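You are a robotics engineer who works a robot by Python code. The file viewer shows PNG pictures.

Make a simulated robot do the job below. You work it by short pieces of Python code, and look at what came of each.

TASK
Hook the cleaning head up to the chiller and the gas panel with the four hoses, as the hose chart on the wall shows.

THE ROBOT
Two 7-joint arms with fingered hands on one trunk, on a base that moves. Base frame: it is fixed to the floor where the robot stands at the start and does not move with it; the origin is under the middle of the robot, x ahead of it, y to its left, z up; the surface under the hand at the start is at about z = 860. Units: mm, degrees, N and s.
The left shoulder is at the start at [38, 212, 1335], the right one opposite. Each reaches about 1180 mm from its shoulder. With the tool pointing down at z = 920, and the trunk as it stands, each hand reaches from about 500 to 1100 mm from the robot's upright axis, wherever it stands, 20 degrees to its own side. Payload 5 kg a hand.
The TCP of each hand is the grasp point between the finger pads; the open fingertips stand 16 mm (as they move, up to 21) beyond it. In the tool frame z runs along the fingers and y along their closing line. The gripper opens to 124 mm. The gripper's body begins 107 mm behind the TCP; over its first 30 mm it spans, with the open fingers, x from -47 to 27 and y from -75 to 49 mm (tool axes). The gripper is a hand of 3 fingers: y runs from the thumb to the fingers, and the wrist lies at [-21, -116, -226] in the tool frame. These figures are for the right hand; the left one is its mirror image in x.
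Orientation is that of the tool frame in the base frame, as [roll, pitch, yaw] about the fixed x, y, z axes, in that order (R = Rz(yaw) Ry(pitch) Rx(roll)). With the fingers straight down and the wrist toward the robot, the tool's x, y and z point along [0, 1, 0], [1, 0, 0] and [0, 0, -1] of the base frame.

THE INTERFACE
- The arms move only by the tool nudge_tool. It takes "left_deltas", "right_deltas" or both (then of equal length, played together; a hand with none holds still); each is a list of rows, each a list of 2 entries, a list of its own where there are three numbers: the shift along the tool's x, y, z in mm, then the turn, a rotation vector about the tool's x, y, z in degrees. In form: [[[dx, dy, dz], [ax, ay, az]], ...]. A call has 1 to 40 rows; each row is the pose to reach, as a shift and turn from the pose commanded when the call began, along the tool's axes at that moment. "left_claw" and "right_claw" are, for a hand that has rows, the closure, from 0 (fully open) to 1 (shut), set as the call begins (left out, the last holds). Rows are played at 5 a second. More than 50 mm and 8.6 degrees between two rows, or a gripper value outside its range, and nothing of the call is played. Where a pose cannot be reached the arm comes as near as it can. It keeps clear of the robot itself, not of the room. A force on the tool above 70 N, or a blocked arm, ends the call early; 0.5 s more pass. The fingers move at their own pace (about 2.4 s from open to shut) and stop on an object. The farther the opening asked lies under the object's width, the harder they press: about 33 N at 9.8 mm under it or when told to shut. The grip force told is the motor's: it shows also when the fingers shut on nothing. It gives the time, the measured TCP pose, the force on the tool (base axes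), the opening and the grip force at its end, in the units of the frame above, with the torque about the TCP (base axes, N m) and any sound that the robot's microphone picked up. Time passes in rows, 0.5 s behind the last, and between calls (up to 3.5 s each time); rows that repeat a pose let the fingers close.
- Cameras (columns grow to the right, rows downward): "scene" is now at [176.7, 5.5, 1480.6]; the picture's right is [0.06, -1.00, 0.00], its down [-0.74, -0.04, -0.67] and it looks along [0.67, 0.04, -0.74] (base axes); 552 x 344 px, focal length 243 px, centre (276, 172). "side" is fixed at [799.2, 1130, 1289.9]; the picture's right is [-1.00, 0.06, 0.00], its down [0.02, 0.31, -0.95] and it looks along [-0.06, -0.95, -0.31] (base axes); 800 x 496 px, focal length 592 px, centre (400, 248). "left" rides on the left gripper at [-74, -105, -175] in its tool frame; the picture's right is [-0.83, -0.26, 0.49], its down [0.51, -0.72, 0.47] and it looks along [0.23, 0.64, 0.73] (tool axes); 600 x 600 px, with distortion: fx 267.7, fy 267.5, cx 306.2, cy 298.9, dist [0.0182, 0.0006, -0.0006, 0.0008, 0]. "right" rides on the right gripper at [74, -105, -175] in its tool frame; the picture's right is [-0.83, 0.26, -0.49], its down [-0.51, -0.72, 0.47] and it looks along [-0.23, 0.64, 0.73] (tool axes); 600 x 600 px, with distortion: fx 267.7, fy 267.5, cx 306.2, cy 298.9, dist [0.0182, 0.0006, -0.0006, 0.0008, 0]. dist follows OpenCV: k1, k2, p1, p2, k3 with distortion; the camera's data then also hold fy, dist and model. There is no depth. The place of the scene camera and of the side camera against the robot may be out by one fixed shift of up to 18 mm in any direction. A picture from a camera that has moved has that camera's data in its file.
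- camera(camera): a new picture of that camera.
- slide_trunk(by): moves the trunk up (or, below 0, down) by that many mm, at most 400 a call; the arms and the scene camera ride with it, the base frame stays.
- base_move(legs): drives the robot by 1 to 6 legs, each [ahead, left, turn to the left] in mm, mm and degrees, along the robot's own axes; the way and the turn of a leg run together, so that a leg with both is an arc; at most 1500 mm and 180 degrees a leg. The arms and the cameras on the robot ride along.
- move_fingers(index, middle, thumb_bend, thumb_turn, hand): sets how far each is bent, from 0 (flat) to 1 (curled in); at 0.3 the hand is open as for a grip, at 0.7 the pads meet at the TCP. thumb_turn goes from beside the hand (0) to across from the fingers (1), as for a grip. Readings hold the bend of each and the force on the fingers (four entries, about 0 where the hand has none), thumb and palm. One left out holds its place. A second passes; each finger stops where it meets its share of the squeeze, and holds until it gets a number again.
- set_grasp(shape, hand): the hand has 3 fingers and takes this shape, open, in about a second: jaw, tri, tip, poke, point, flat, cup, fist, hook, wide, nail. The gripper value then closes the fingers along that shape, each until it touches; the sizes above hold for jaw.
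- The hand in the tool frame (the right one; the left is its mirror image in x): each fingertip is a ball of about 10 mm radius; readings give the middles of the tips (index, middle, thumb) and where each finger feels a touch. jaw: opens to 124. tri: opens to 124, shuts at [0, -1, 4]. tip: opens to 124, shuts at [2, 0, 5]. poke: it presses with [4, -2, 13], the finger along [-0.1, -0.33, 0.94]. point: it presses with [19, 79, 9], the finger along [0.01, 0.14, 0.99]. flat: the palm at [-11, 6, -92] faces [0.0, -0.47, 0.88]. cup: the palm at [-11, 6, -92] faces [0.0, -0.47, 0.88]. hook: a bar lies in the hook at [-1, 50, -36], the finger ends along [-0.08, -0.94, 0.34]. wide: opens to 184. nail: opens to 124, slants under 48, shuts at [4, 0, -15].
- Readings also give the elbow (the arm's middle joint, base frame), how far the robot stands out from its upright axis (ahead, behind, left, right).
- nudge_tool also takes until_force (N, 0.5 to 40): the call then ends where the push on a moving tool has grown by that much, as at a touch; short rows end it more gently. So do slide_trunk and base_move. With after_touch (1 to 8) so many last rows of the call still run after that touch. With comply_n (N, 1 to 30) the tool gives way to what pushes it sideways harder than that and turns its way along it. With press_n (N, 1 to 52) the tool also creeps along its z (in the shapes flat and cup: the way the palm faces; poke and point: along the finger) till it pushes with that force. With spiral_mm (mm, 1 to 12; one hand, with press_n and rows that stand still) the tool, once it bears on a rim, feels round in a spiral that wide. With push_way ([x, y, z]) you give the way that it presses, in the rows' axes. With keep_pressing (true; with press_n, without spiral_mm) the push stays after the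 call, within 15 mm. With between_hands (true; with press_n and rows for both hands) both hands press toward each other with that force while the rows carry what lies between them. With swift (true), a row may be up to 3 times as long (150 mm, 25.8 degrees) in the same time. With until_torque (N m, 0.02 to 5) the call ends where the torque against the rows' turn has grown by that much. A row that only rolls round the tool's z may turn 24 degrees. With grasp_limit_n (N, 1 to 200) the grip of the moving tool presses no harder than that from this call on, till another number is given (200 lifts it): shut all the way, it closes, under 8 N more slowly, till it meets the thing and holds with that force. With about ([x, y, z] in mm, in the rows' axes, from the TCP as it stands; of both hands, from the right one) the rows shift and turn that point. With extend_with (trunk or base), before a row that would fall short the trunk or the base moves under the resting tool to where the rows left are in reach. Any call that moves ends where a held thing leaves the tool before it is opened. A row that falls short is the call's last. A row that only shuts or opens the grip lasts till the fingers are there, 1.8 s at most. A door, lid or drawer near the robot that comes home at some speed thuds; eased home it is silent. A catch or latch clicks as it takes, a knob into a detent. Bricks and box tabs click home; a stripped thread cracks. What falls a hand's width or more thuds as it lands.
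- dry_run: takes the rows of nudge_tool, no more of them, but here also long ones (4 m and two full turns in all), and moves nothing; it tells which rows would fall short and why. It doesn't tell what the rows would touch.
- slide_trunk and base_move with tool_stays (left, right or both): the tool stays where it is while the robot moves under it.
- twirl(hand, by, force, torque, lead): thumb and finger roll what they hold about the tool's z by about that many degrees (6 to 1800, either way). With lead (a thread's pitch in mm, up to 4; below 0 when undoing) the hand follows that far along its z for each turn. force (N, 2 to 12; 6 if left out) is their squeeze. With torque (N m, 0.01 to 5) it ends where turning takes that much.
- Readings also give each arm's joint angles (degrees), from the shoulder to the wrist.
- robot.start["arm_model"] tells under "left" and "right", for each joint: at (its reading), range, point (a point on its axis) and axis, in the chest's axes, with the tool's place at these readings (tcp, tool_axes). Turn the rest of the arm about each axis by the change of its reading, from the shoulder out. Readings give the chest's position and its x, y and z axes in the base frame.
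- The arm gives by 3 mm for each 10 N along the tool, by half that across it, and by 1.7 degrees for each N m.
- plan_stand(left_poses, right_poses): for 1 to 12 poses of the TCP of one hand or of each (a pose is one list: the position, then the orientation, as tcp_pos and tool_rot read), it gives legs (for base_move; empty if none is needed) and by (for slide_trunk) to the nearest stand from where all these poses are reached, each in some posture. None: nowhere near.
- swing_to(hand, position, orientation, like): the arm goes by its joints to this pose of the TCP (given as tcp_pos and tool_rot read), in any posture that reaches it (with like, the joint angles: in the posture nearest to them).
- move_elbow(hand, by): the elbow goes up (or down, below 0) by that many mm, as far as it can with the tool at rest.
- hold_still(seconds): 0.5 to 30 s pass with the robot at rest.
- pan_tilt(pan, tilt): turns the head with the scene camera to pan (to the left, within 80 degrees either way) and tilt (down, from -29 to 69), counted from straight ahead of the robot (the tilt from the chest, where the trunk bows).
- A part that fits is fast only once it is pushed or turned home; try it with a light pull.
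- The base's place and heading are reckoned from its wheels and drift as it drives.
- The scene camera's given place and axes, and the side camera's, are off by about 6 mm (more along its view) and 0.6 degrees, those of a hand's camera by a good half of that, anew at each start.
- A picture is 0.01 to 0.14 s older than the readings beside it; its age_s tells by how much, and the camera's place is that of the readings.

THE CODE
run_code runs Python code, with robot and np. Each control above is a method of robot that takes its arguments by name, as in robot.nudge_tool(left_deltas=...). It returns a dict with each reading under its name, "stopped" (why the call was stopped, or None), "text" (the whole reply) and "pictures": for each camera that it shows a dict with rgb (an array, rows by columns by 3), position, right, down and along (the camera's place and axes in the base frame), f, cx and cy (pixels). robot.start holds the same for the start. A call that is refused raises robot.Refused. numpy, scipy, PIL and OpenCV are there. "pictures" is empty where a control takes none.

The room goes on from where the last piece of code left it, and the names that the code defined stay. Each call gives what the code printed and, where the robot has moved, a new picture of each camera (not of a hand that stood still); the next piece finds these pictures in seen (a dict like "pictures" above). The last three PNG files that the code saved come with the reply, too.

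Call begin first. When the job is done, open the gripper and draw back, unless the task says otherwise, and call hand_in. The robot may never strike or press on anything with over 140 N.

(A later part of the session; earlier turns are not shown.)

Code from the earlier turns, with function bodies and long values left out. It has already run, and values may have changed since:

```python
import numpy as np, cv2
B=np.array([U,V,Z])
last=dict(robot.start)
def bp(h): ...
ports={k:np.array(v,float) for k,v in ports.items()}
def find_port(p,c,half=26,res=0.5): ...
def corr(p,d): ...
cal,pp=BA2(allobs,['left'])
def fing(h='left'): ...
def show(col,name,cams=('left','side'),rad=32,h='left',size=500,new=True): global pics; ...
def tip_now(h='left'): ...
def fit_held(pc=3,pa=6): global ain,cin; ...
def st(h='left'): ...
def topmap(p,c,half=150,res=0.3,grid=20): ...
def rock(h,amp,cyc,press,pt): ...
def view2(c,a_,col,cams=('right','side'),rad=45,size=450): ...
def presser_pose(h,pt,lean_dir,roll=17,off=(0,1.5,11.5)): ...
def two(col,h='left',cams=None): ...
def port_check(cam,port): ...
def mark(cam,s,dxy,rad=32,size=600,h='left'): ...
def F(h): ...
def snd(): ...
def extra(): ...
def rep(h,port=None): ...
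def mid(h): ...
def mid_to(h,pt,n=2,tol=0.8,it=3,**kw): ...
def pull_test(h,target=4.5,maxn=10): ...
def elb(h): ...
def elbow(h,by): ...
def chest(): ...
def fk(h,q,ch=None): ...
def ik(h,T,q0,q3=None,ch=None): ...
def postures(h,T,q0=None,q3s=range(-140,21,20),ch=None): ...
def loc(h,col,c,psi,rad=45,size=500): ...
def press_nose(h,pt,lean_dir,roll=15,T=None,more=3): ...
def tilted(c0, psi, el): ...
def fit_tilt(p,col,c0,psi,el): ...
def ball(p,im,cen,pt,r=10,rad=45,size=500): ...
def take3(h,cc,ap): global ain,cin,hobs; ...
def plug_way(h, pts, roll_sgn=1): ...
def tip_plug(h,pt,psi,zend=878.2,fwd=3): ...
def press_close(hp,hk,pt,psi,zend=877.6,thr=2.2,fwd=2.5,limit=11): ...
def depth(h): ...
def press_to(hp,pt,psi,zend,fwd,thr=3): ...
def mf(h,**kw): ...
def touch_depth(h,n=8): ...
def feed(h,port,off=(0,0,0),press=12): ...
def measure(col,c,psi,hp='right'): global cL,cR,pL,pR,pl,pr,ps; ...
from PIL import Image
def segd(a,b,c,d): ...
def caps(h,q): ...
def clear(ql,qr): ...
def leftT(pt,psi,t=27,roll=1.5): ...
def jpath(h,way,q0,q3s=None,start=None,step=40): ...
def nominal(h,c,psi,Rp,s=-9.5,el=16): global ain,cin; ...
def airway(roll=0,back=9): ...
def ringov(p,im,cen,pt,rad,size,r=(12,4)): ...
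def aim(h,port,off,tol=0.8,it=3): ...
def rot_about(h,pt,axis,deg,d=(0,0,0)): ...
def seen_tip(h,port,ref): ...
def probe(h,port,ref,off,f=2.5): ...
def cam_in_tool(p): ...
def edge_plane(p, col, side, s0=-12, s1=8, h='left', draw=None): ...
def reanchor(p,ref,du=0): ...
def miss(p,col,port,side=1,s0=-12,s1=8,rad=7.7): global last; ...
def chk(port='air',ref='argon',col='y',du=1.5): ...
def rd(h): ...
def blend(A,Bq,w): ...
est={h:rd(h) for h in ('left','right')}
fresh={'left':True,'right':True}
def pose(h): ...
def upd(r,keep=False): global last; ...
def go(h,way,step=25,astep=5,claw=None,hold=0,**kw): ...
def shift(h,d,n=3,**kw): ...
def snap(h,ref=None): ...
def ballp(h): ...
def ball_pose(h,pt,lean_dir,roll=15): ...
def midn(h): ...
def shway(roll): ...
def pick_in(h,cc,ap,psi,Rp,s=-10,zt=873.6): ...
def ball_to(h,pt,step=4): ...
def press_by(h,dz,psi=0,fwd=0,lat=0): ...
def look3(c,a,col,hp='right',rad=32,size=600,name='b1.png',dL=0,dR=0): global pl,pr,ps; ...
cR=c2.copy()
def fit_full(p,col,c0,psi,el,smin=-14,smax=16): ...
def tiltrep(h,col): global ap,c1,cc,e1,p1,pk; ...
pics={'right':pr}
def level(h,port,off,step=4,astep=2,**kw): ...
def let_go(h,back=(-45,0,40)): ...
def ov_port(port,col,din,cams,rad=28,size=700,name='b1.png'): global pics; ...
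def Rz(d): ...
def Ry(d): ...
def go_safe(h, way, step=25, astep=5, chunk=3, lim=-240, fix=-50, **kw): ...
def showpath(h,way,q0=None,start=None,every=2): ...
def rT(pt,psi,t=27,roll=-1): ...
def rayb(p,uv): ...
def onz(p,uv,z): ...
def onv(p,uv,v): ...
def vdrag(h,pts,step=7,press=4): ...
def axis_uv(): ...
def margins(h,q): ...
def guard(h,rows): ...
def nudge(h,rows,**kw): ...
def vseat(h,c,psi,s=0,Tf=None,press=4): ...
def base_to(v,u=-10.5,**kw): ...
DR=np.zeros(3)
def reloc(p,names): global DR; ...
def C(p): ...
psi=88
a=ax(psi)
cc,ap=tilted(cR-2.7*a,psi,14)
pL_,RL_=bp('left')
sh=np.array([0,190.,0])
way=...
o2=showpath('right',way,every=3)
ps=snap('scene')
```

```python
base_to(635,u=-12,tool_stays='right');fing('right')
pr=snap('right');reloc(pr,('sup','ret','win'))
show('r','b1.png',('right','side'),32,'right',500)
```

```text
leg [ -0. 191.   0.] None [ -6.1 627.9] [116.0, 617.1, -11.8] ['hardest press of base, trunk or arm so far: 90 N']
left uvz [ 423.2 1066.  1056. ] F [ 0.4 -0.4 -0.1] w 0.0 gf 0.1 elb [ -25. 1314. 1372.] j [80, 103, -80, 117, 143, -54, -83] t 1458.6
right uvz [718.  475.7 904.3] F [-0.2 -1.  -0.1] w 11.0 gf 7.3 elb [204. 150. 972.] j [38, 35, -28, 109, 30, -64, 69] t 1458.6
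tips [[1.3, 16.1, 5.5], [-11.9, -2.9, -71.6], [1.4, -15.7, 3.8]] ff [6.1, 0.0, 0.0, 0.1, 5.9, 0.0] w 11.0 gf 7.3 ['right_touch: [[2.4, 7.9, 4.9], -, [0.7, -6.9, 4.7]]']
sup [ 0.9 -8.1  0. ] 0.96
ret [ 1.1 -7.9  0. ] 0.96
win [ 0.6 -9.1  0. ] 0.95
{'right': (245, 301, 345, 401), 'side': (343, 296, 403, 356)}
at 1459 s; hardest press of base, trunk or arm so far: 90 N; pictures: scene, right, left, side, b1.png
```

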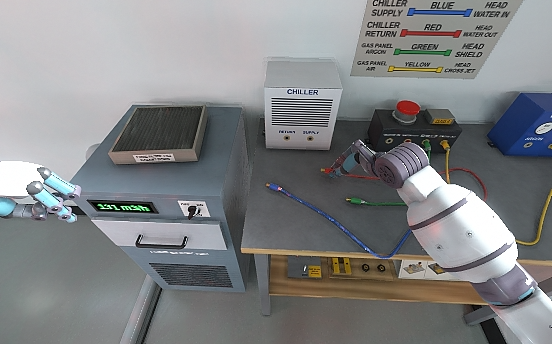

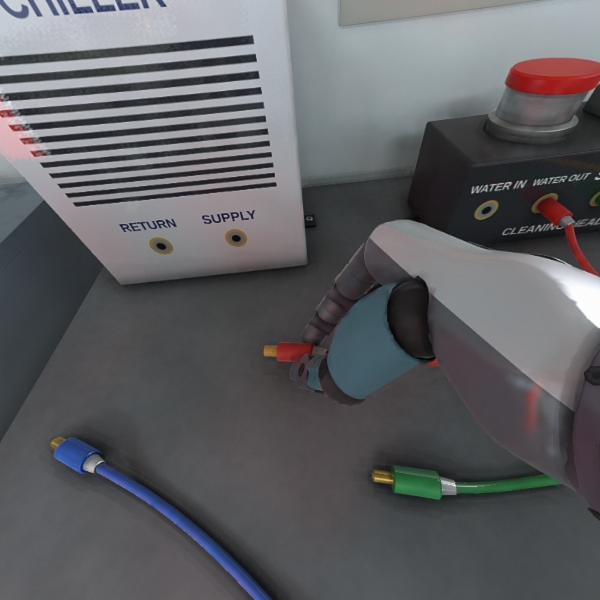

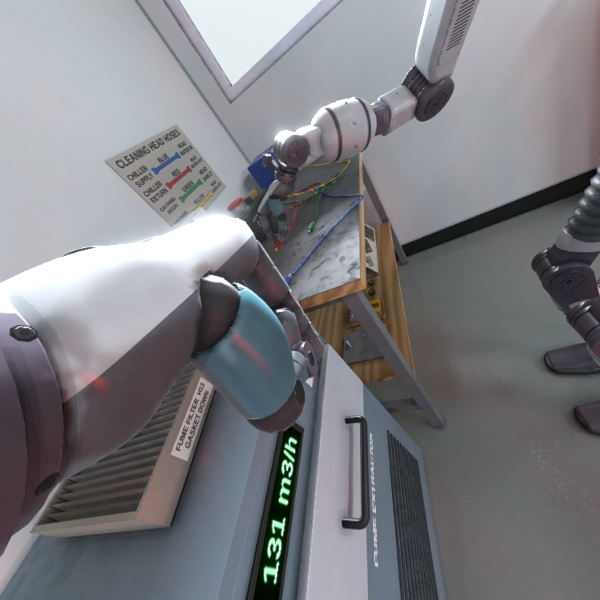

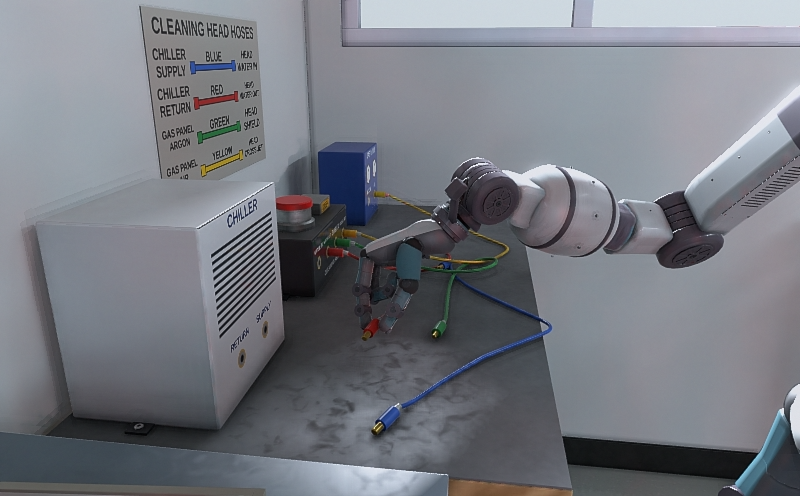

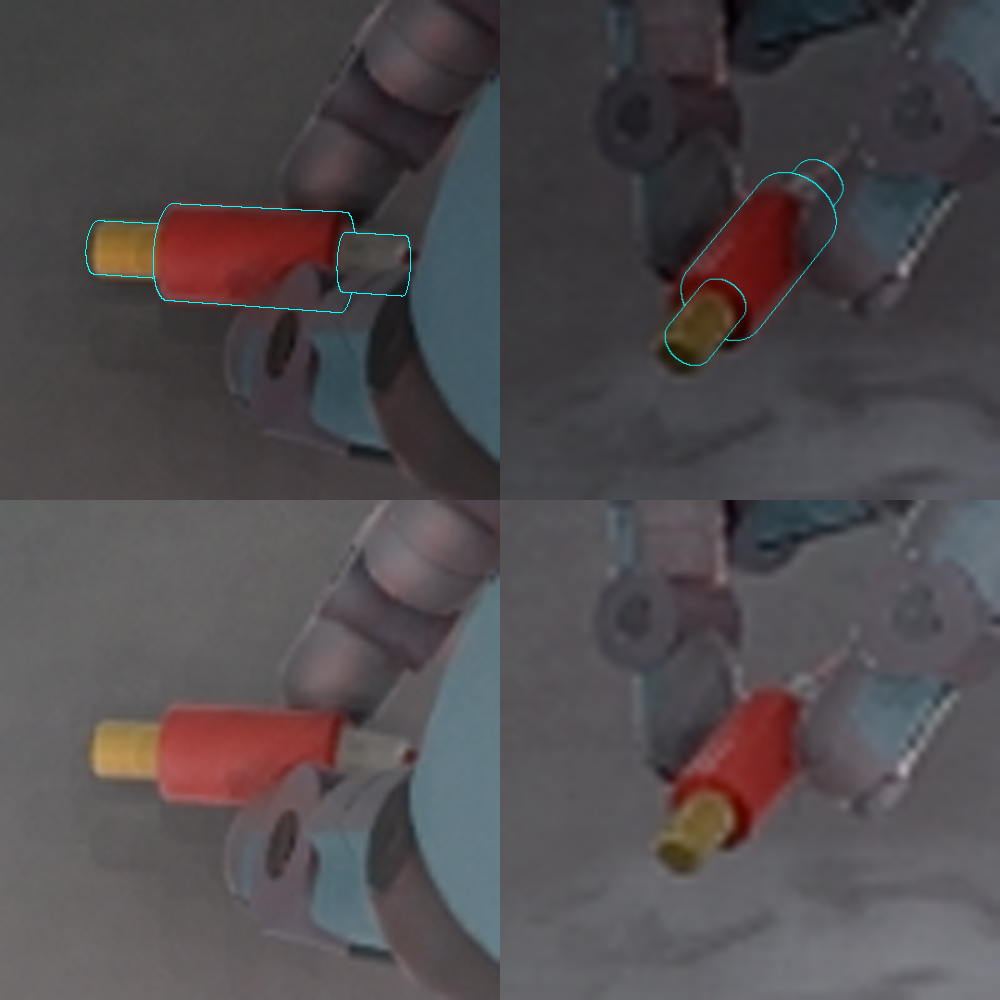

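```python
way=plug_way('right',[(np.array([740,640,903.]),60,-5,8),(np.array([775,690,912.]),35,0,14),(ports['ret']+[-40,10,0],5,0,20),(ports['ret']+[-15,0,0],0,0,20)],1)
o2=showpath('right',way,every=4)
go('right',way[:2],step=10,astep=3);st('right');fing('right')
if not last['stopped']: go('right',way[2:],step=7,astep=3,hold=1);st('right');fing('right')
REF={'right':'sup'}
show('r','b1.png',('right','side'),32,'right',700);print(tip_now('right')[0]-ports['ret'],tip_now('right')[1].round(3).tolist(),pics['right'].get('anch'))
```

```text
[39, 31, -29, 110, 24, -68, 74] 0.0 tcp [718. 507. 905.] elb [212. 181. 958.] wr [ 564.  416. 1087.]
[39, 15, -33, 108, 2, -81, 94] 0.0 tcp [723. 619. 910.] elb [236. 309. 915.] wr [ 554.  561. 1091.]
[40, 1, -33, 101, -17, -91, 115] 0.0 tcp [750. 659. 914.] elb [248. 422. 908.] wr [ 571.  660. 1095.]
[47, -8, -28, 86, -29, -99, 134] 0.0 tcp [807. 631. 916.] elb [293. 494. 941.] wr [ 650.  700. 1104.]
[47, -8, -28, 86, -29, -99, 134] 0.0 tcp [807. 631. 916.] elb [293. 494. 941.] wr [ 650.  700. 1104.]
right uvz [738.7 665.9 913.7] F [ 0.4 -0.4 -0.3] w 11.3 gf 7.1 elb [269. 358. 926.] j [44, 10, -41, 103, -8, -90, 118] t 1463.5
tips [[1.3, 16.1, 5.5], [-11.9, -2.9, -71.6], [1.4, -15.7, 3.8]] ff [6.4, 0.0, 0.0, 0.0, 5.7, 0.0] w 11.3 gf 7.1 ['right_touch: [[1.5, 8.9, 4.8], -, [1.3, -6.7, 3.9]]']
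right uvz [806.8 630.6 916.1] F [ 0.1 -0.4  0.1] w 12.7 gf 7.5 elb [325. 441. 955.] j [51, -1, -37, 86, -18, -102, 142] t 1466.9
tips [[2.6, 14.9, 4.7], [-11.9, -2.9, -71.6], [1.4, -15.7, 3.8]] ff [6.8, 0.1, 0.0, 0.1, 6.4, 0.0] w 12.7 gf 7.5 ['right_touch: [[2.6, 7.6, 2.7], -, [1.5, -6.2, 3.9]]']
{'right': (245, 301, 345, 401), 'side': (240, 326, 306, 392)}
[-14.8   2.2   2.7] [1.0, -0.001, -0.005] [ 0.  -2.5 -2.9]
at 1467 s; hardest press of base, trunk or arm so far: 90 N; pictures: scene, right, side, b1.png
```

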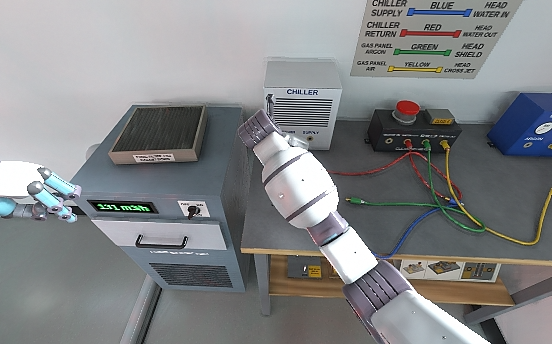

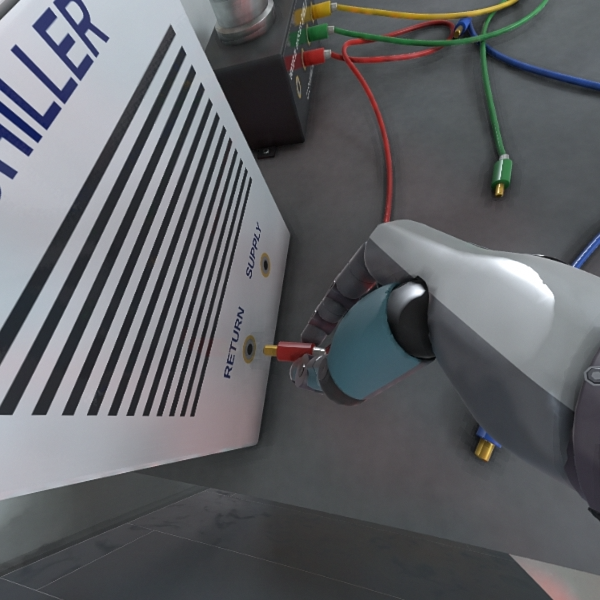

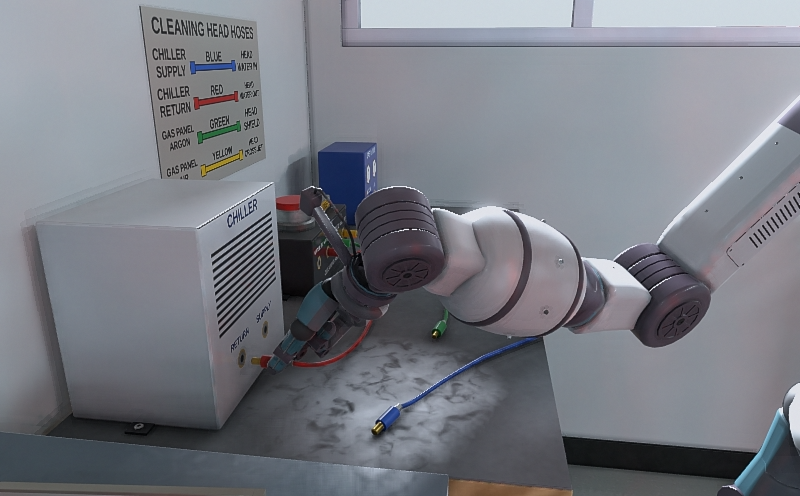

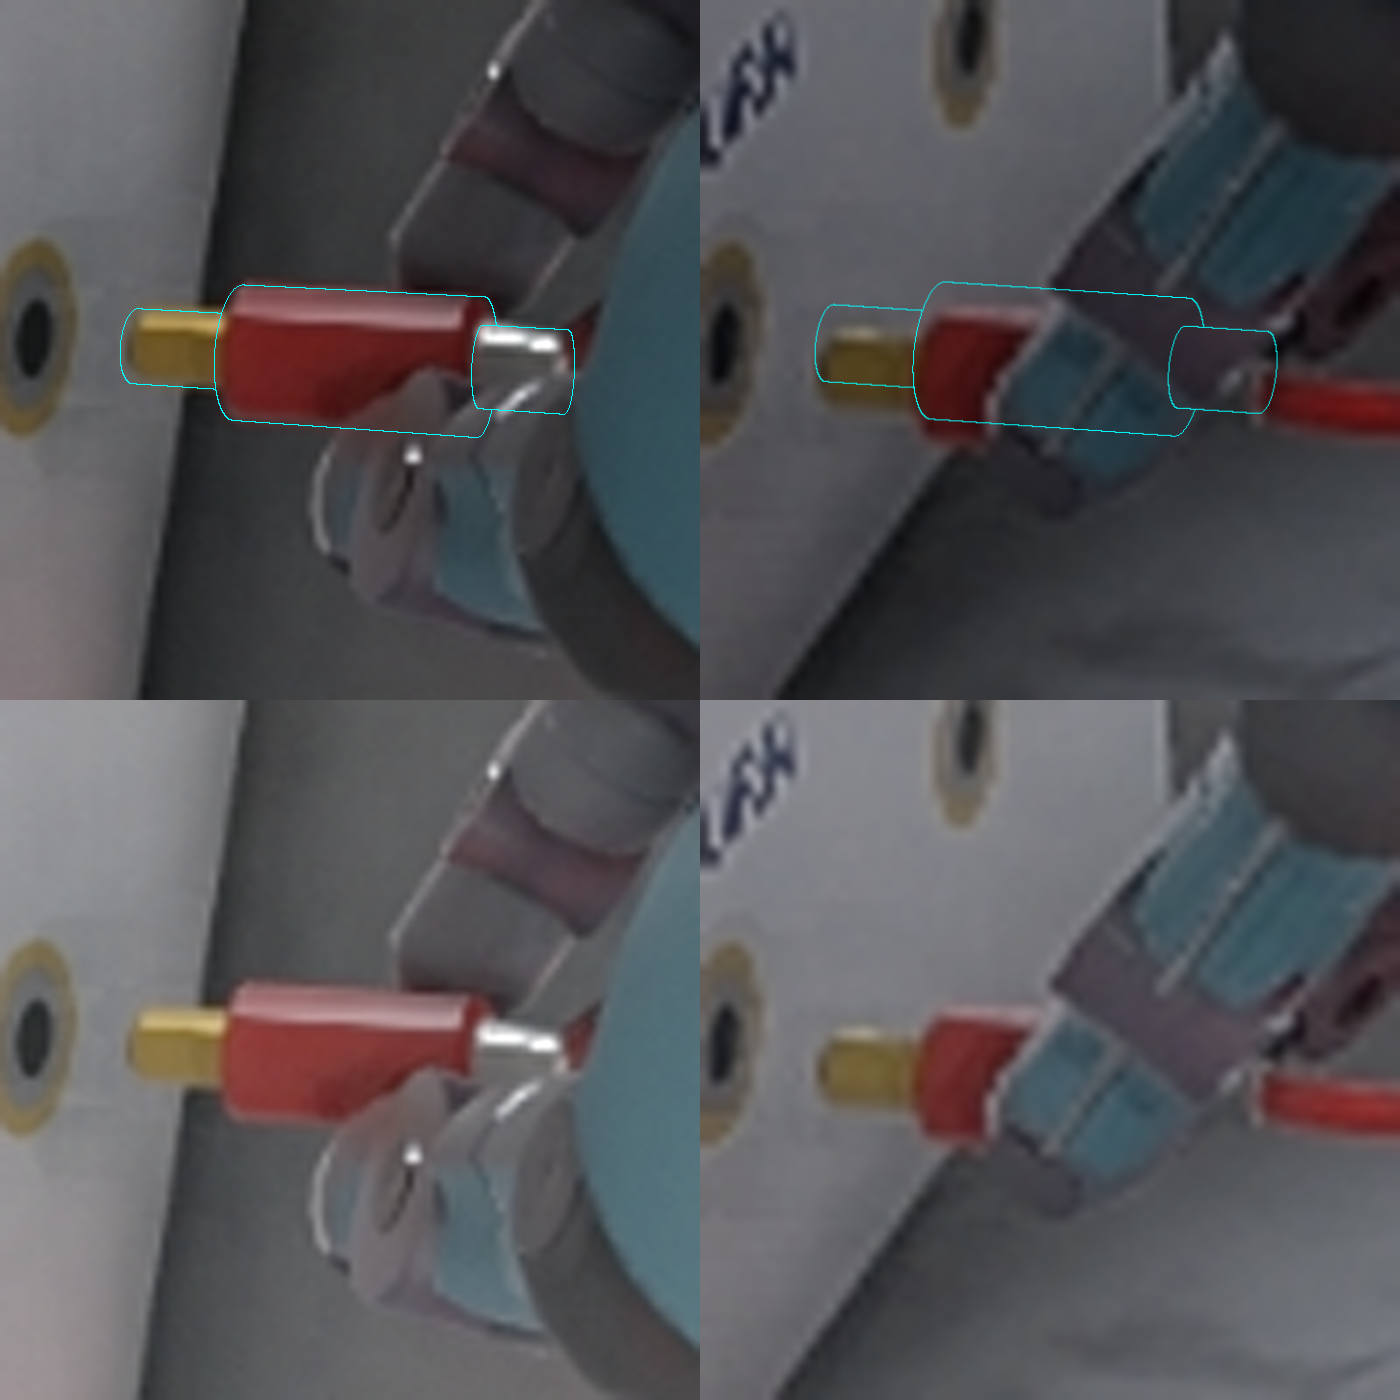

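```python
REF={}
SD=np.zeros(3)
def C(p):
    q=corr(p,cal[p['name']]) if p['name'] in cal else p
    if p['name']=='side': q=dict(q);q['position']=np.array(q['position'])+B.T@(DR+SD)
    return q
def anchor_side(port):
    global SD
    p=snap('side');uv,c_,s=find_port(C(p),ports[port],22);o=B@C(p)['position'];d=c_-o;d/=np.linalg.norm(d);e=ports[port]-o;e-=d*(e@d)
    print('side anchor',e.round(1),round(s,2))
    if s>0.6: SD=SD+e
def anchor_hand(h,port):
    p=snap(h);uv,c_,s=find_port(C(p),ports[port],22);o=B@np.array(p['position']);d=c_-o;q=o+d*(ports[port][2]-o[2])/d[2];e=ports[port]-q
    print(h,'anchor',e.round(1),round(s,2))
    if s>0.6 and np.linalg.norm(e)<7: est[h]=(est[h][0]+B.T@e,est[h][1]);fresh[h]=False
est['right']=(est['right'][0]+B.T@np.array([0,-2.5,-2.9]),est['right'][1])
anchor_side('ret');anchor_hand('right','ret')
show('r','b1.png',('right','side'),32,'right',700);print(tip_now('right')[0]-ports['ret'],tip_now('right')[1].round(3).tolist())
```

```text
side anchor [ 0.2  0.2 -0.2] 0.82
right anchor [1.4 0.6 0. ] 0.93
{'right': (245, 301, 345, 401), 'side': (240, 327, 306, 393)}
[-13.4   0.2  -0.2] [1.0, -0.001, -0.005]
at 1467 s; hardest press of base, trunk or arm so far: 90 N; pictures: b1.png
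```

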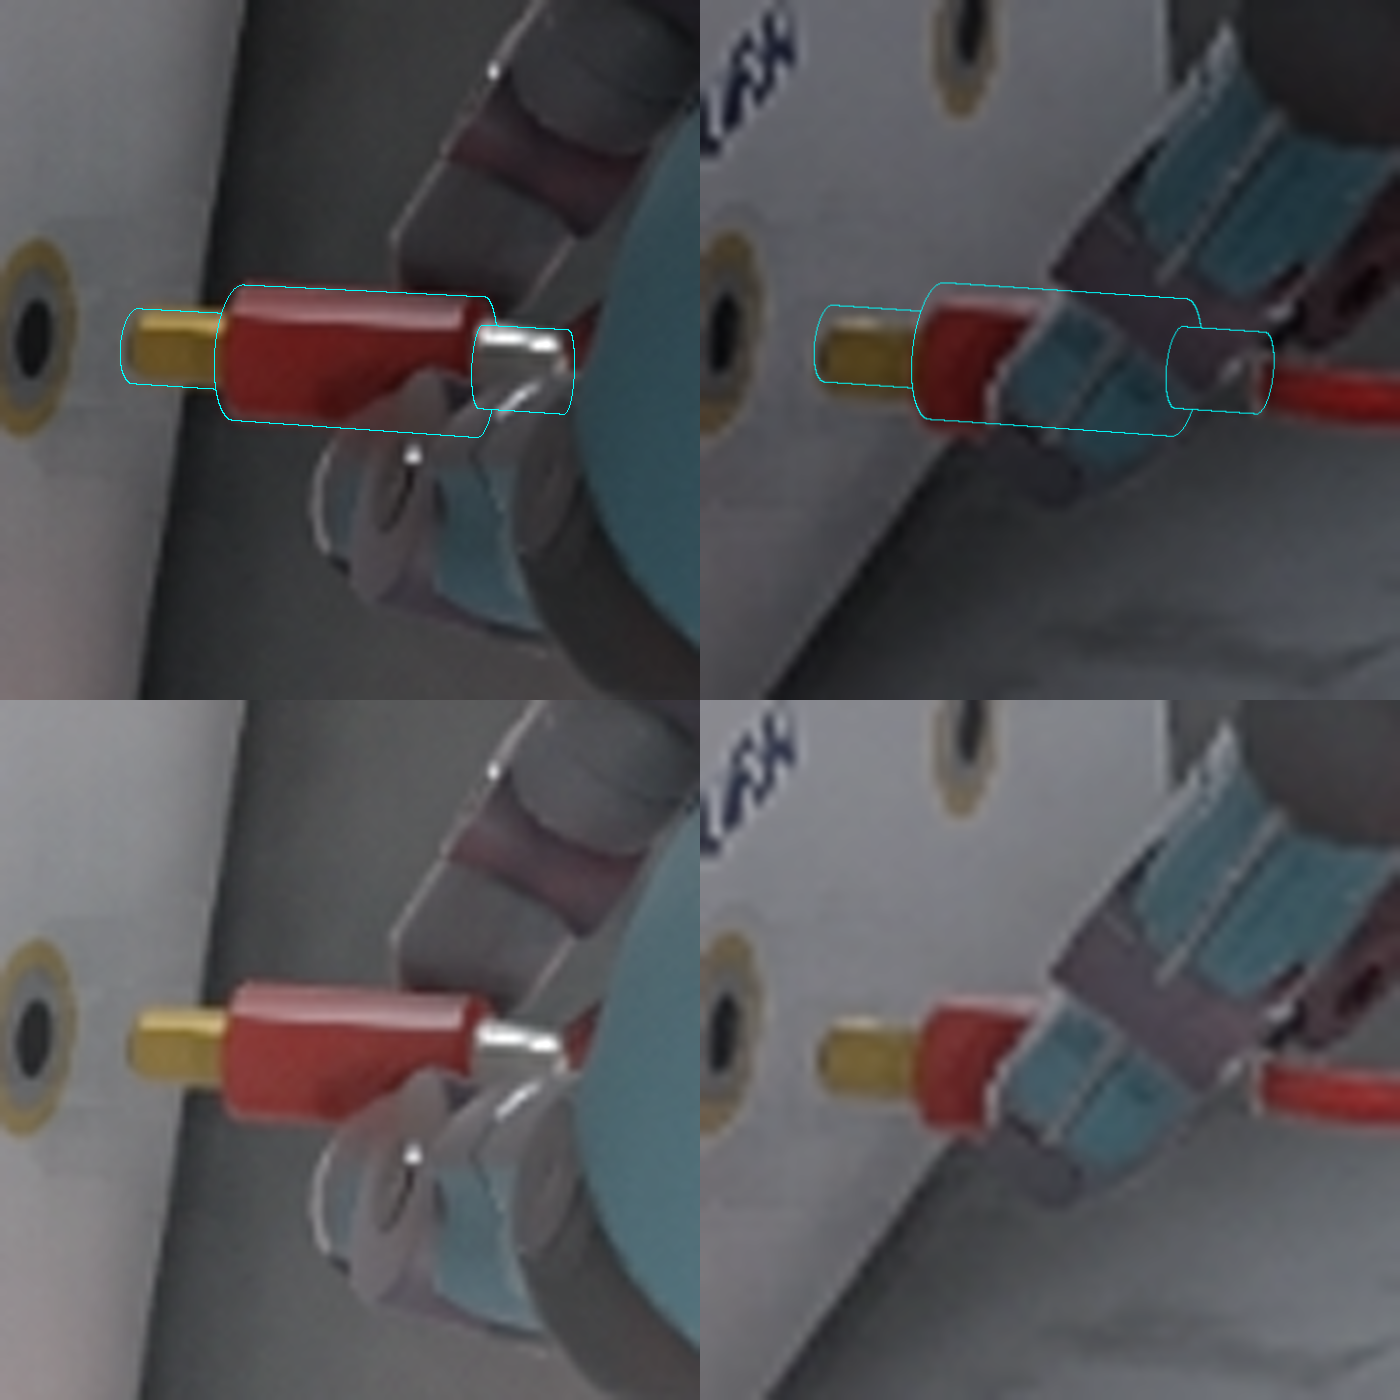

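```python
hobs=[]
for cam,s,d in [('right',28.5,(5,0)),('right',15,(5,0)),('right',-15,(-1,-3)),('side',28.5,(3,14)),('side',15,(4,14)),('side',-25,(-5,12))]:
    mark(cam,s,d,size=700,h='right')
fit_held(2.5,3)
print(tip_now('right')[0]-ports['ret'],tip_now('right')[1].round(3).tolist())
level('right','ret',[-6,0,0],step=3)
show('r','b1.png',('right','side'),32,'right',700);print(tip_now('right')[0]-ports['ret'],tip_now('right')[1].round(3).tolist())
```

```text
change [-0.8  1.2  1.6  0.6 -0.3] res [ 0.  -0.1 -0.2 -0.1  0.2  0.2 -0.2  0.1 -0.4 -0.   0.4 -0.1] cin [ 8.9  0.9 12.8] ain [0.732, -0.077, 0.677]
[-13.   -0.4  -2.5] [1.0, -0.002, -0.017]
right uvz [815.1 631.3 917.7] F [0.9 0.1 0. ] w 12.7 gf 7.0 elb [326. 442. 960.] j [51, -1, -37, 85, -18, -101, 143] t 1468.0
tips [[2.6, 14.9, 4.7], [-11.9, -2.9, -71.6], [1.4, -15.7, 3.8]] ff [6.7, 0.1, 0.0, 0.1, 6.4, 0.1] w 12.7 gf 7.0 ['right_touch: [[2.3, 7.9, 3.7], -, [1.1, -7.3, 3.9]]']
{'right': (246, 302, 344, 400), 'side': (235, 326, 301, 392)}
[-7.4 -0.5 -0.2] [1.0, -0.002, -0.001]
at 1468 s; hardest press of base, trunk or arm so far: 90 N; pictures: scene, right, side, b1.png
```

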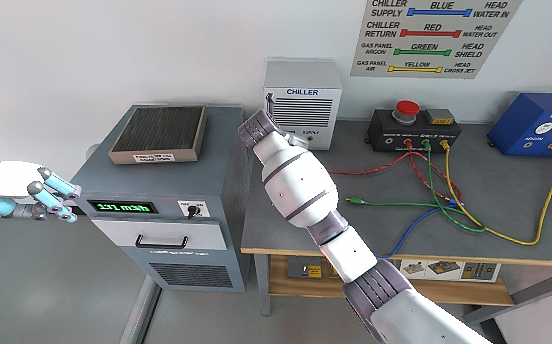

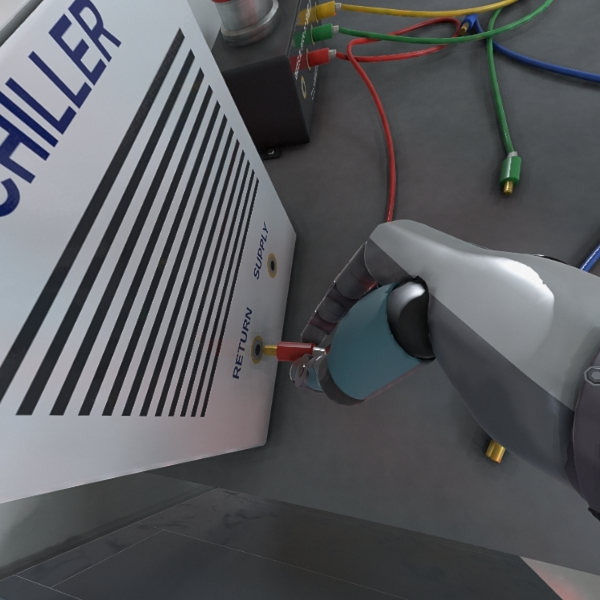

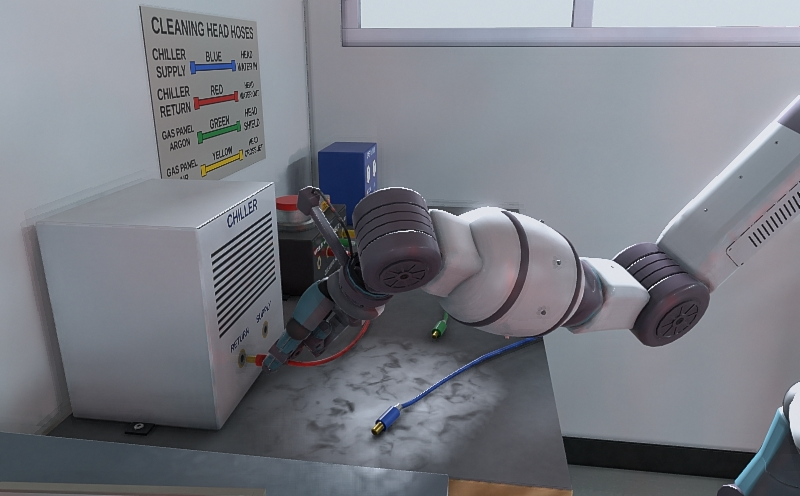

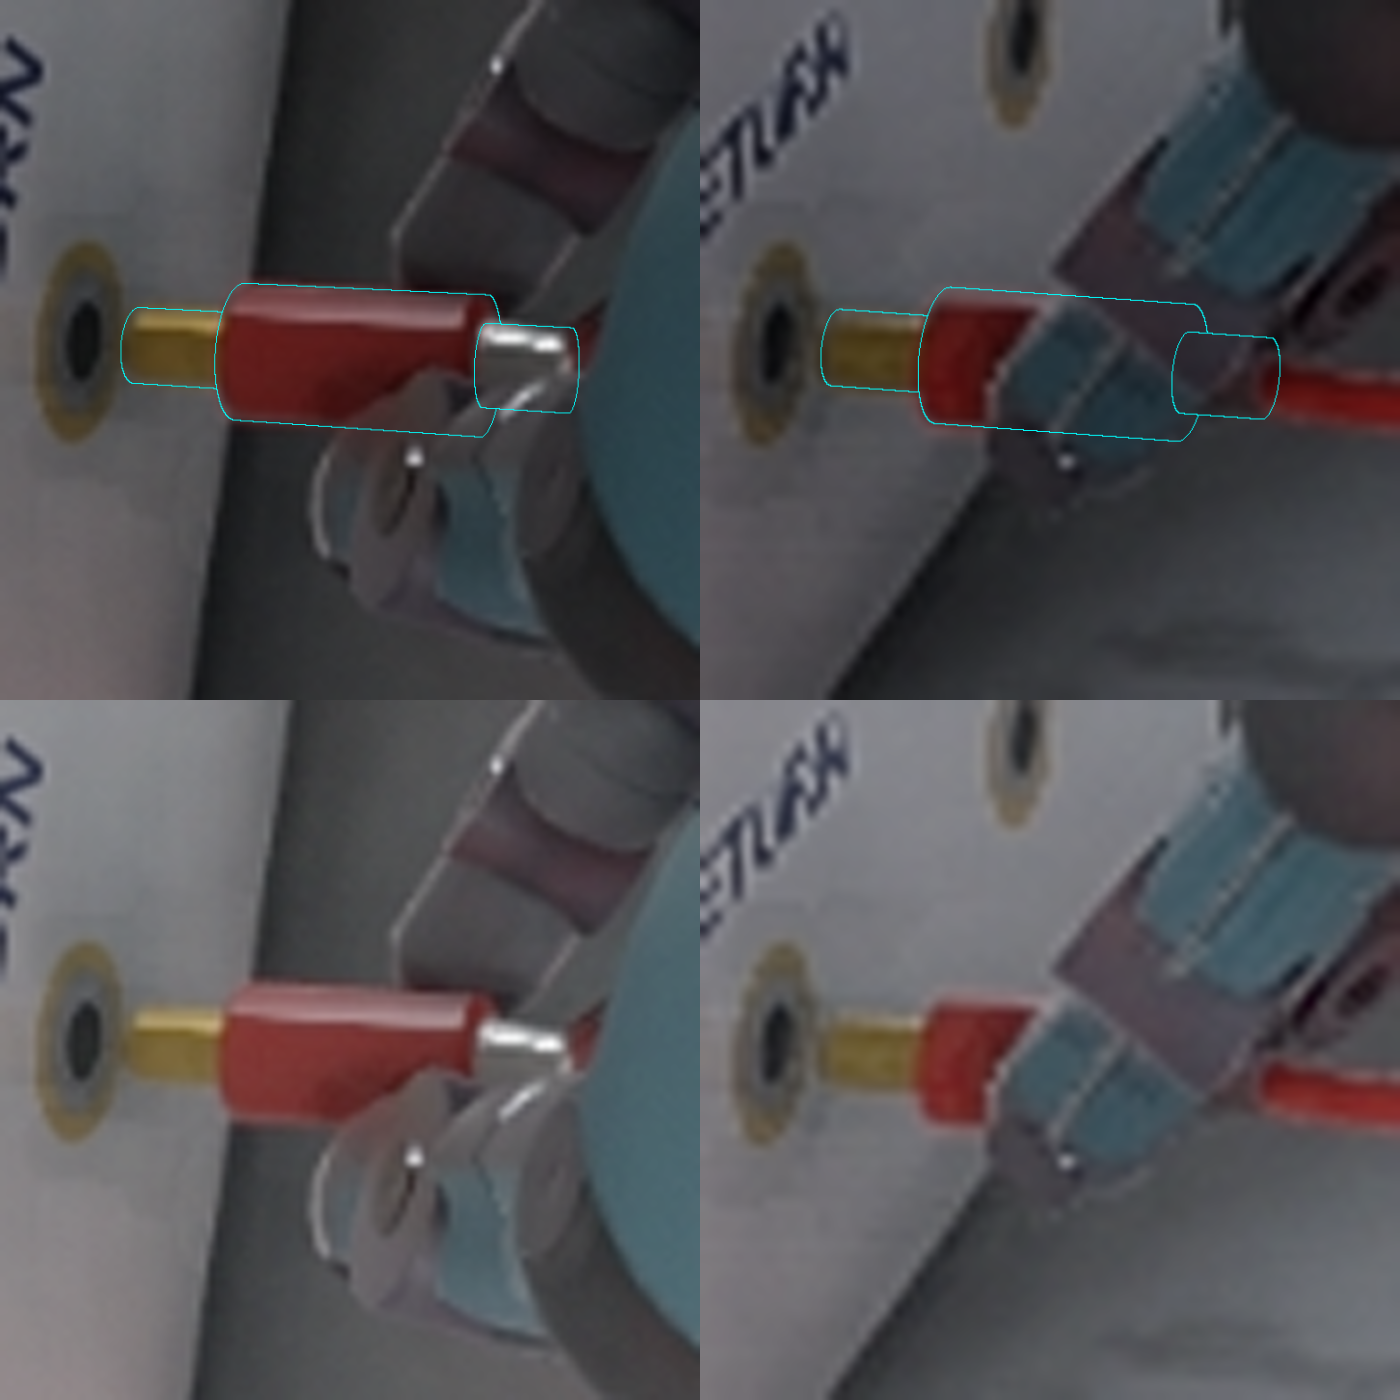

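```python
h='right'
shift(h,[3.5,0.2,1.0],n=1,step=2);print(tip_now(h)[0]-ports['ret'])
shift(h,[0,0,0],n=7,press_n=5,way=[1,0,0]);rep(h,'ret');fing(h)
show('r','b1.png',('right','side'),32,'right',600)
```

```text
[-3.8 -0.6  0.6]
tcp [824.7 630.9 919. ] tip [ 3.2 -0.8  1.3] F [-3.9 -0.9 -0.2] T [-0.  0. -0.] ff [15.4, 0.0, 0.0, 0.0, 14.4, 0.1] w 12.0 t 1470.9 ['hardest press of base, trunk or arm so far: 90 N']
tips [[2.6, 14.9, 4.7], [-11.9, -2.9, -71.6], [0.1, -15.2, 3.2]] ff [15.4, 0.0, 0.0, 0.0, 14.4, 0.1] w 12.0 gf 15.8 ['right_touch: [[2.9, 8.8, 4.2], -, [0.5, -6.9, 4.0]]']
{'right': (246, 302, 344, 400), 'side': (227, 324, 293, 390)}
at 1471 s; hardest press of base, trunk or arm so far: 90 N; pictures: scene, right, side, b1.png
```

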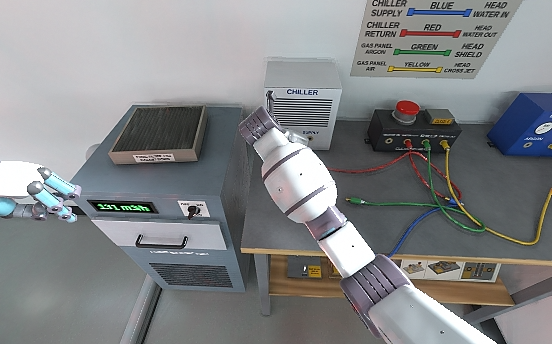

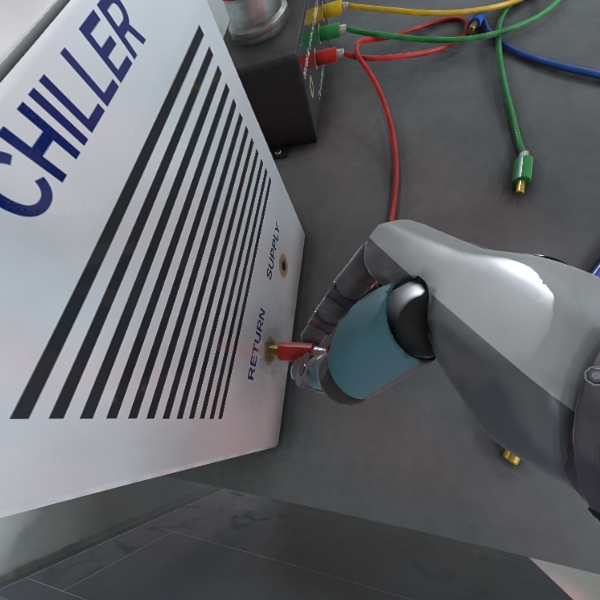

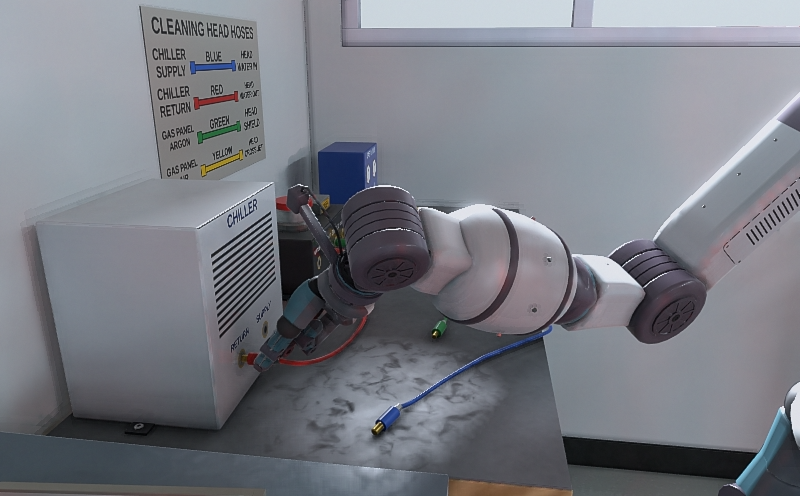

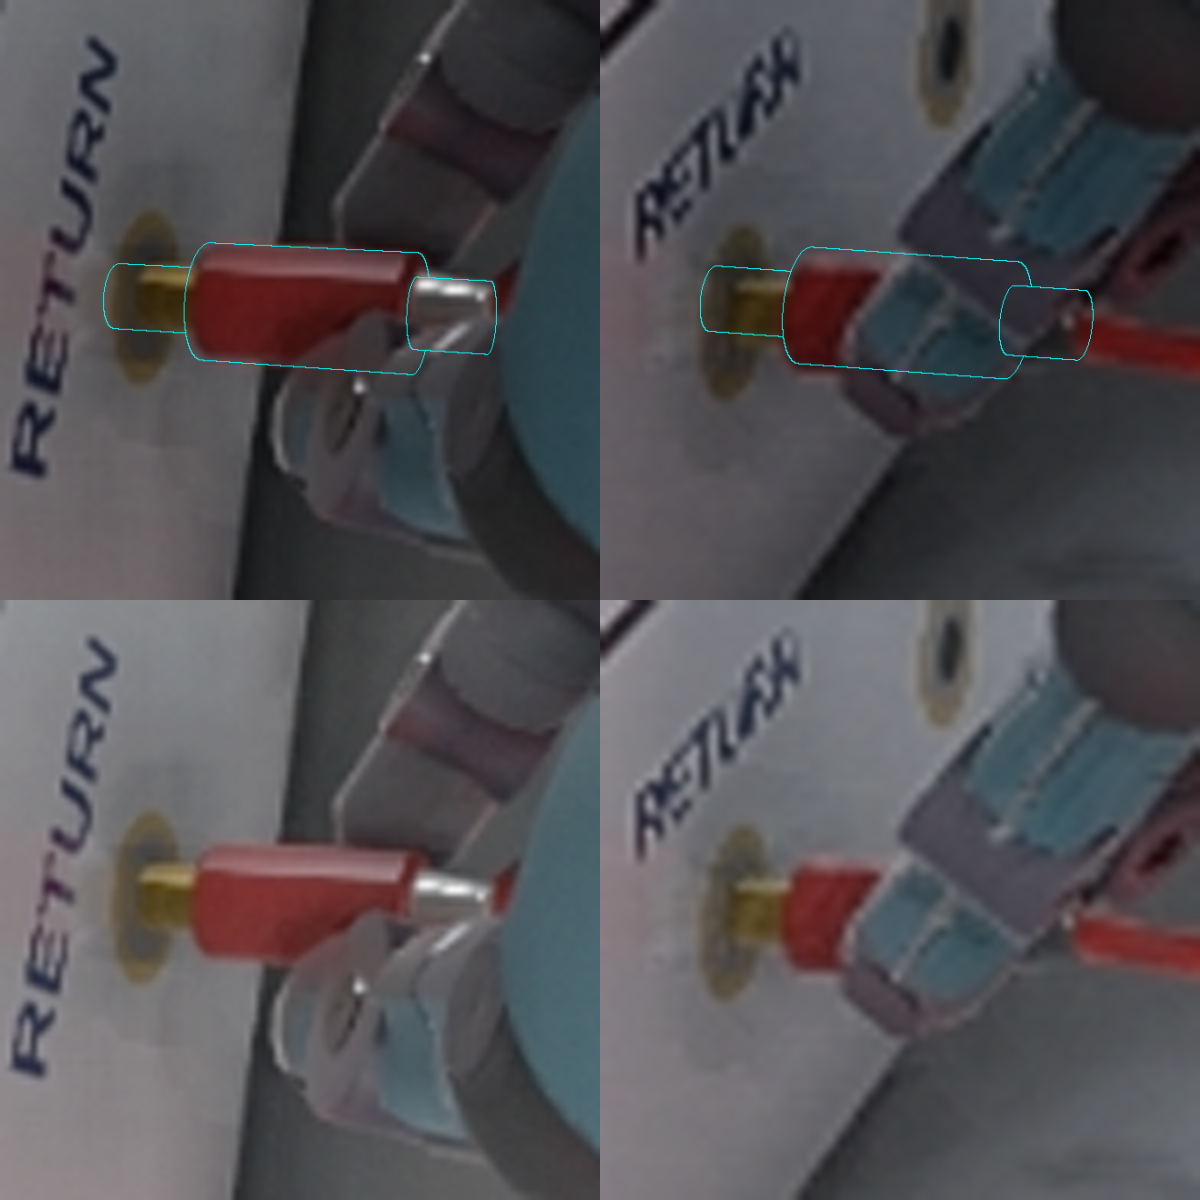

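```python
def home(h,port):
    shift(h,[0,0,0],n=7,press_n=11,way=[1,0,0]);rep(h,port)
    d=(tip_now(h)[0]-ports[port])[0]
    if d<6 or min(last[h+'_finger forces'][0],last[h+'_finger forces'][4])<3: print('not deep enough');return
    shift(h,[0,0,0],n=4,press_n=9,way=[1,0,0],claw=1.0,grasp_limit_n=200);rep(h,port);fing(h)
    shift(h,[0,0,0],n=10,press_n=28,way=[1,0,0]);rep(h,port);fing(h)
home('right','ret')
ov_port('ret','r',13.5,('right','side'),size=500)
```

```text
tcp [829.6 630.8 919.8] tip [ 8.1 -0.9  2. ] F [-7.2 -1.6 -0.9] T [-0.   0.  -0.1] ff [15.5, 0.1, 0.2, 0.0, 14.1, 0.0] w 11.9 t 1472.8 ['hardest press of base, trunk or arm so far: 90 N']
tcp [831.3 631.  918.9] tip [ 9.8 -1.   1.2] F [-8.1 -2.   0.2] T [ 0.  0. -0.] ff [31.9, 0.0, 0.1, 0.1, 29.8, 0.0] w 10.7 t 1474.0 ['hardest press of base, trunk or arm so far: 90 N']
tips [[2.6, 14.9, 4.7], [-11.9, -2.9, -71.6], [-0.9, -14.2, 3.0]] ff [31.9, 0.0, 0.1, 0.1, 29.8, 0.0] w 10.7 gf 32.9 ['right_touch: [[2.5, 9.2, 5.1], -, [-0.1, -5.7, 2.9]]']
tcp [841.1 630.8 919.4] tip [19.6 -1.1  1.5] F [-25.4  -2.2  -1.3] T [ 0.   0.2 -0.2] ff [33.5, 0.1, 0.0, 0.1, 32.1, 0.1] w 11.3 t 1476.5 ['heard: snap', 'hardest press of base, trunk or arm so far: 90 N']
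tips [[1.6, 15.7, 5.0], [-11.9, -2.9, -71.6], [-5.7, -12.0, 2.1]] ff [33.5, 0.1, 0.0, 0.1, 32.1, 0.1] w 11.3 gf 32.7 ['right_touch: [[2.1, 10.2, 5.6], -, [-5.1, -4.6, 2.9]]', 'heard: snap']
at 1476 s; hardest press of base, trunk or arm so far: 90 N; pictures: scene, right, side, b1.png
```

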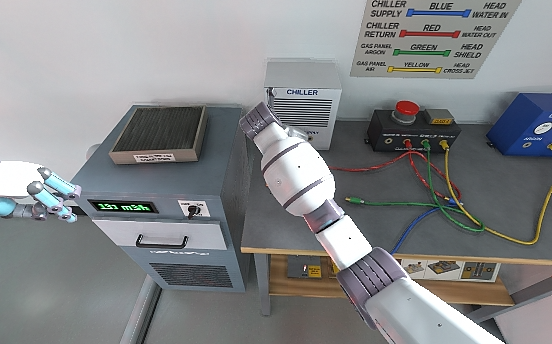

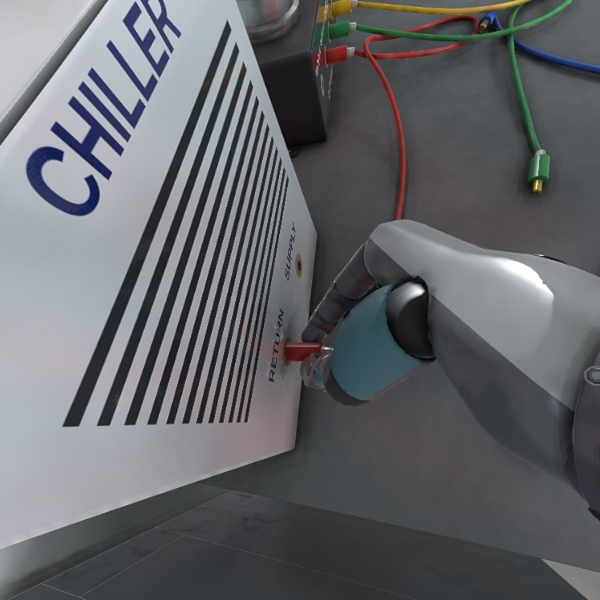

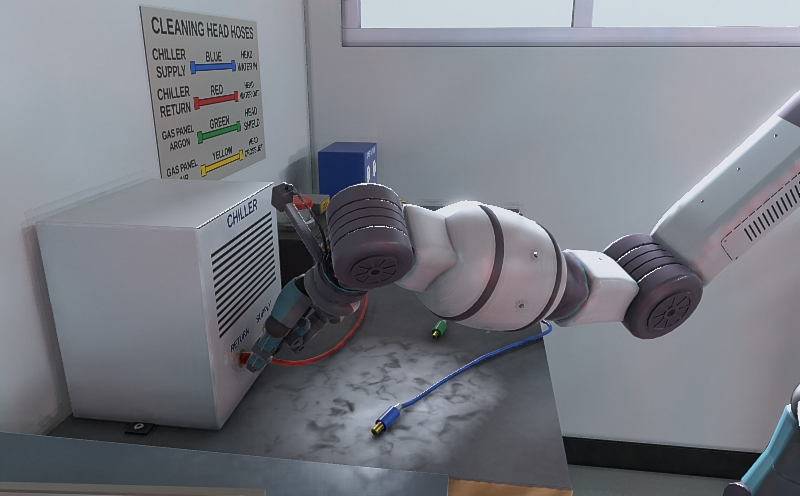

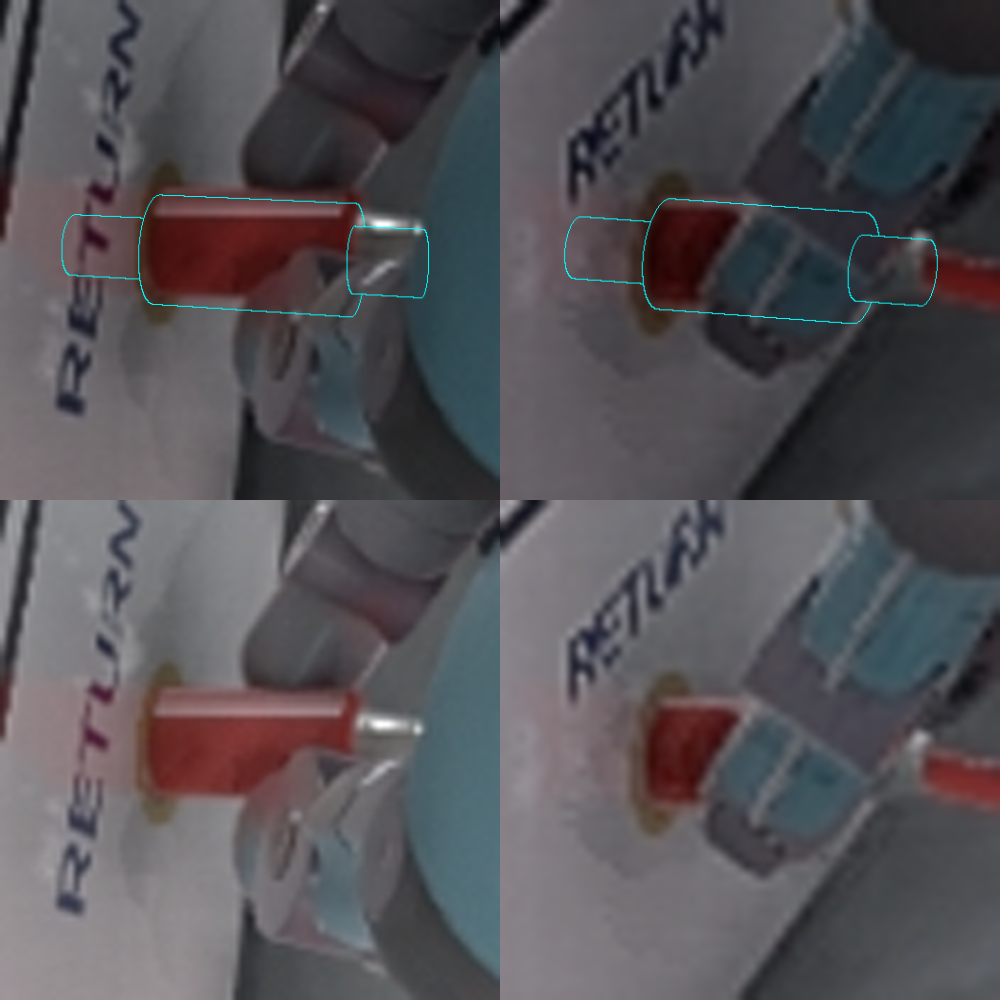

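```python
pull_test('right');let_go('right');st('right')
ov_port('ret','r',13.5,('right','side'),size=400,name='b2.png')
p_,R_=bp('right')
way=[rT([720,560,985],45),rT([680,430,985],80)]
o=showpath('right',way,every=3)
go('right',way,step=30,astep=6);st('right')
ps=snap('scene');pr=snap('right')
Image.fromarray(topmap(pr,np.array([680,330,864.]),half=300,res=0.55,grid=50)).save('b1.png')
```

```text
pull F [-12.2  -1.7   0.6] mid [841.3 630.5 916.1] ['hardest press of base, trunk or arm so far: 90 N']
 pull F [ 0.5 -2.   2.2] mid [840.  630.8 915.2] ['hardest press of base, trunk or arm so far: 90 N']
 pull F [ 4.7 -1.9  1.2] mid [839.6 630.7 915.2] ['hardest press of base, trunk or arm so far: 90 N']
tcp [838.5 631.9 920.3] tip  F [-0.5 -0.8  0.7] T [ 0. -0.  0.] ff [0.0, 0.0, 0.0, 0.1, 0.1, 0.1] w 28.5 t 1480.2 ['hardest press of base, trunk or arm so far: 90 N']
tcp [787.6 623.1 986.9] tip  F [-0.2 -0.   0.4] T [ 0. -0. -0.] ff [0.1, 0.0, 0.0, 0.0, 0.0, 0.0] w 28.4 t 1483.2 ['hardest press of base, trunk or arm so far: 90 N']
right uvz [787.6 623.1 986.9] F [-0.2 -0.   0.4] w 28.4 gf 0.1 elb [340. 417. 970.] j [54, 2, -38, 94, -15, -110, 142] t 1483.2
[54, 5, -40, 98, -13, -110, 136] 0.0 tcp [778. 614. 986.] elb [338. 393. 969.] wr [ 614.  674. 1171.]
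[53, 15, -44, 107, -5, -106, 119] 0.0 tcp [748. 586. 987.] elb [329. 312. 975.] wr [ 577.  622. 1172.]
[54, 25, -46, 114, 4, -101, 102] 0.0 tcp [717. 558. 988.] elb [318. 236. 997.] wr [ 548.  569. 1178.]
[50, 41, -40, 119, 22, -80, 86] 0.0 tcp [694. 480. 988.] elb [ 253.  116. 1034.] wr [ 532.  429. 1178.]
[47, 51, -37, 118, 39, -66, 71] 0.0 tcp [679. 427. 988.] elb [ 211.   53. 1078.] wr [ 534.  339. 1178.]
right uvz [681.3 429.3 989. ] F [0.3 0.1 0.4] w 28.4 gf 0.0 elb [ 213.   58. 1075.] j [47, 50, -36, 118, 38, -67, 71] t 1486.8
at 1487 s; hardest press of base, trunk or arm so far: 90 N; pictures: scene, right, side, b2.png, b1.png
```

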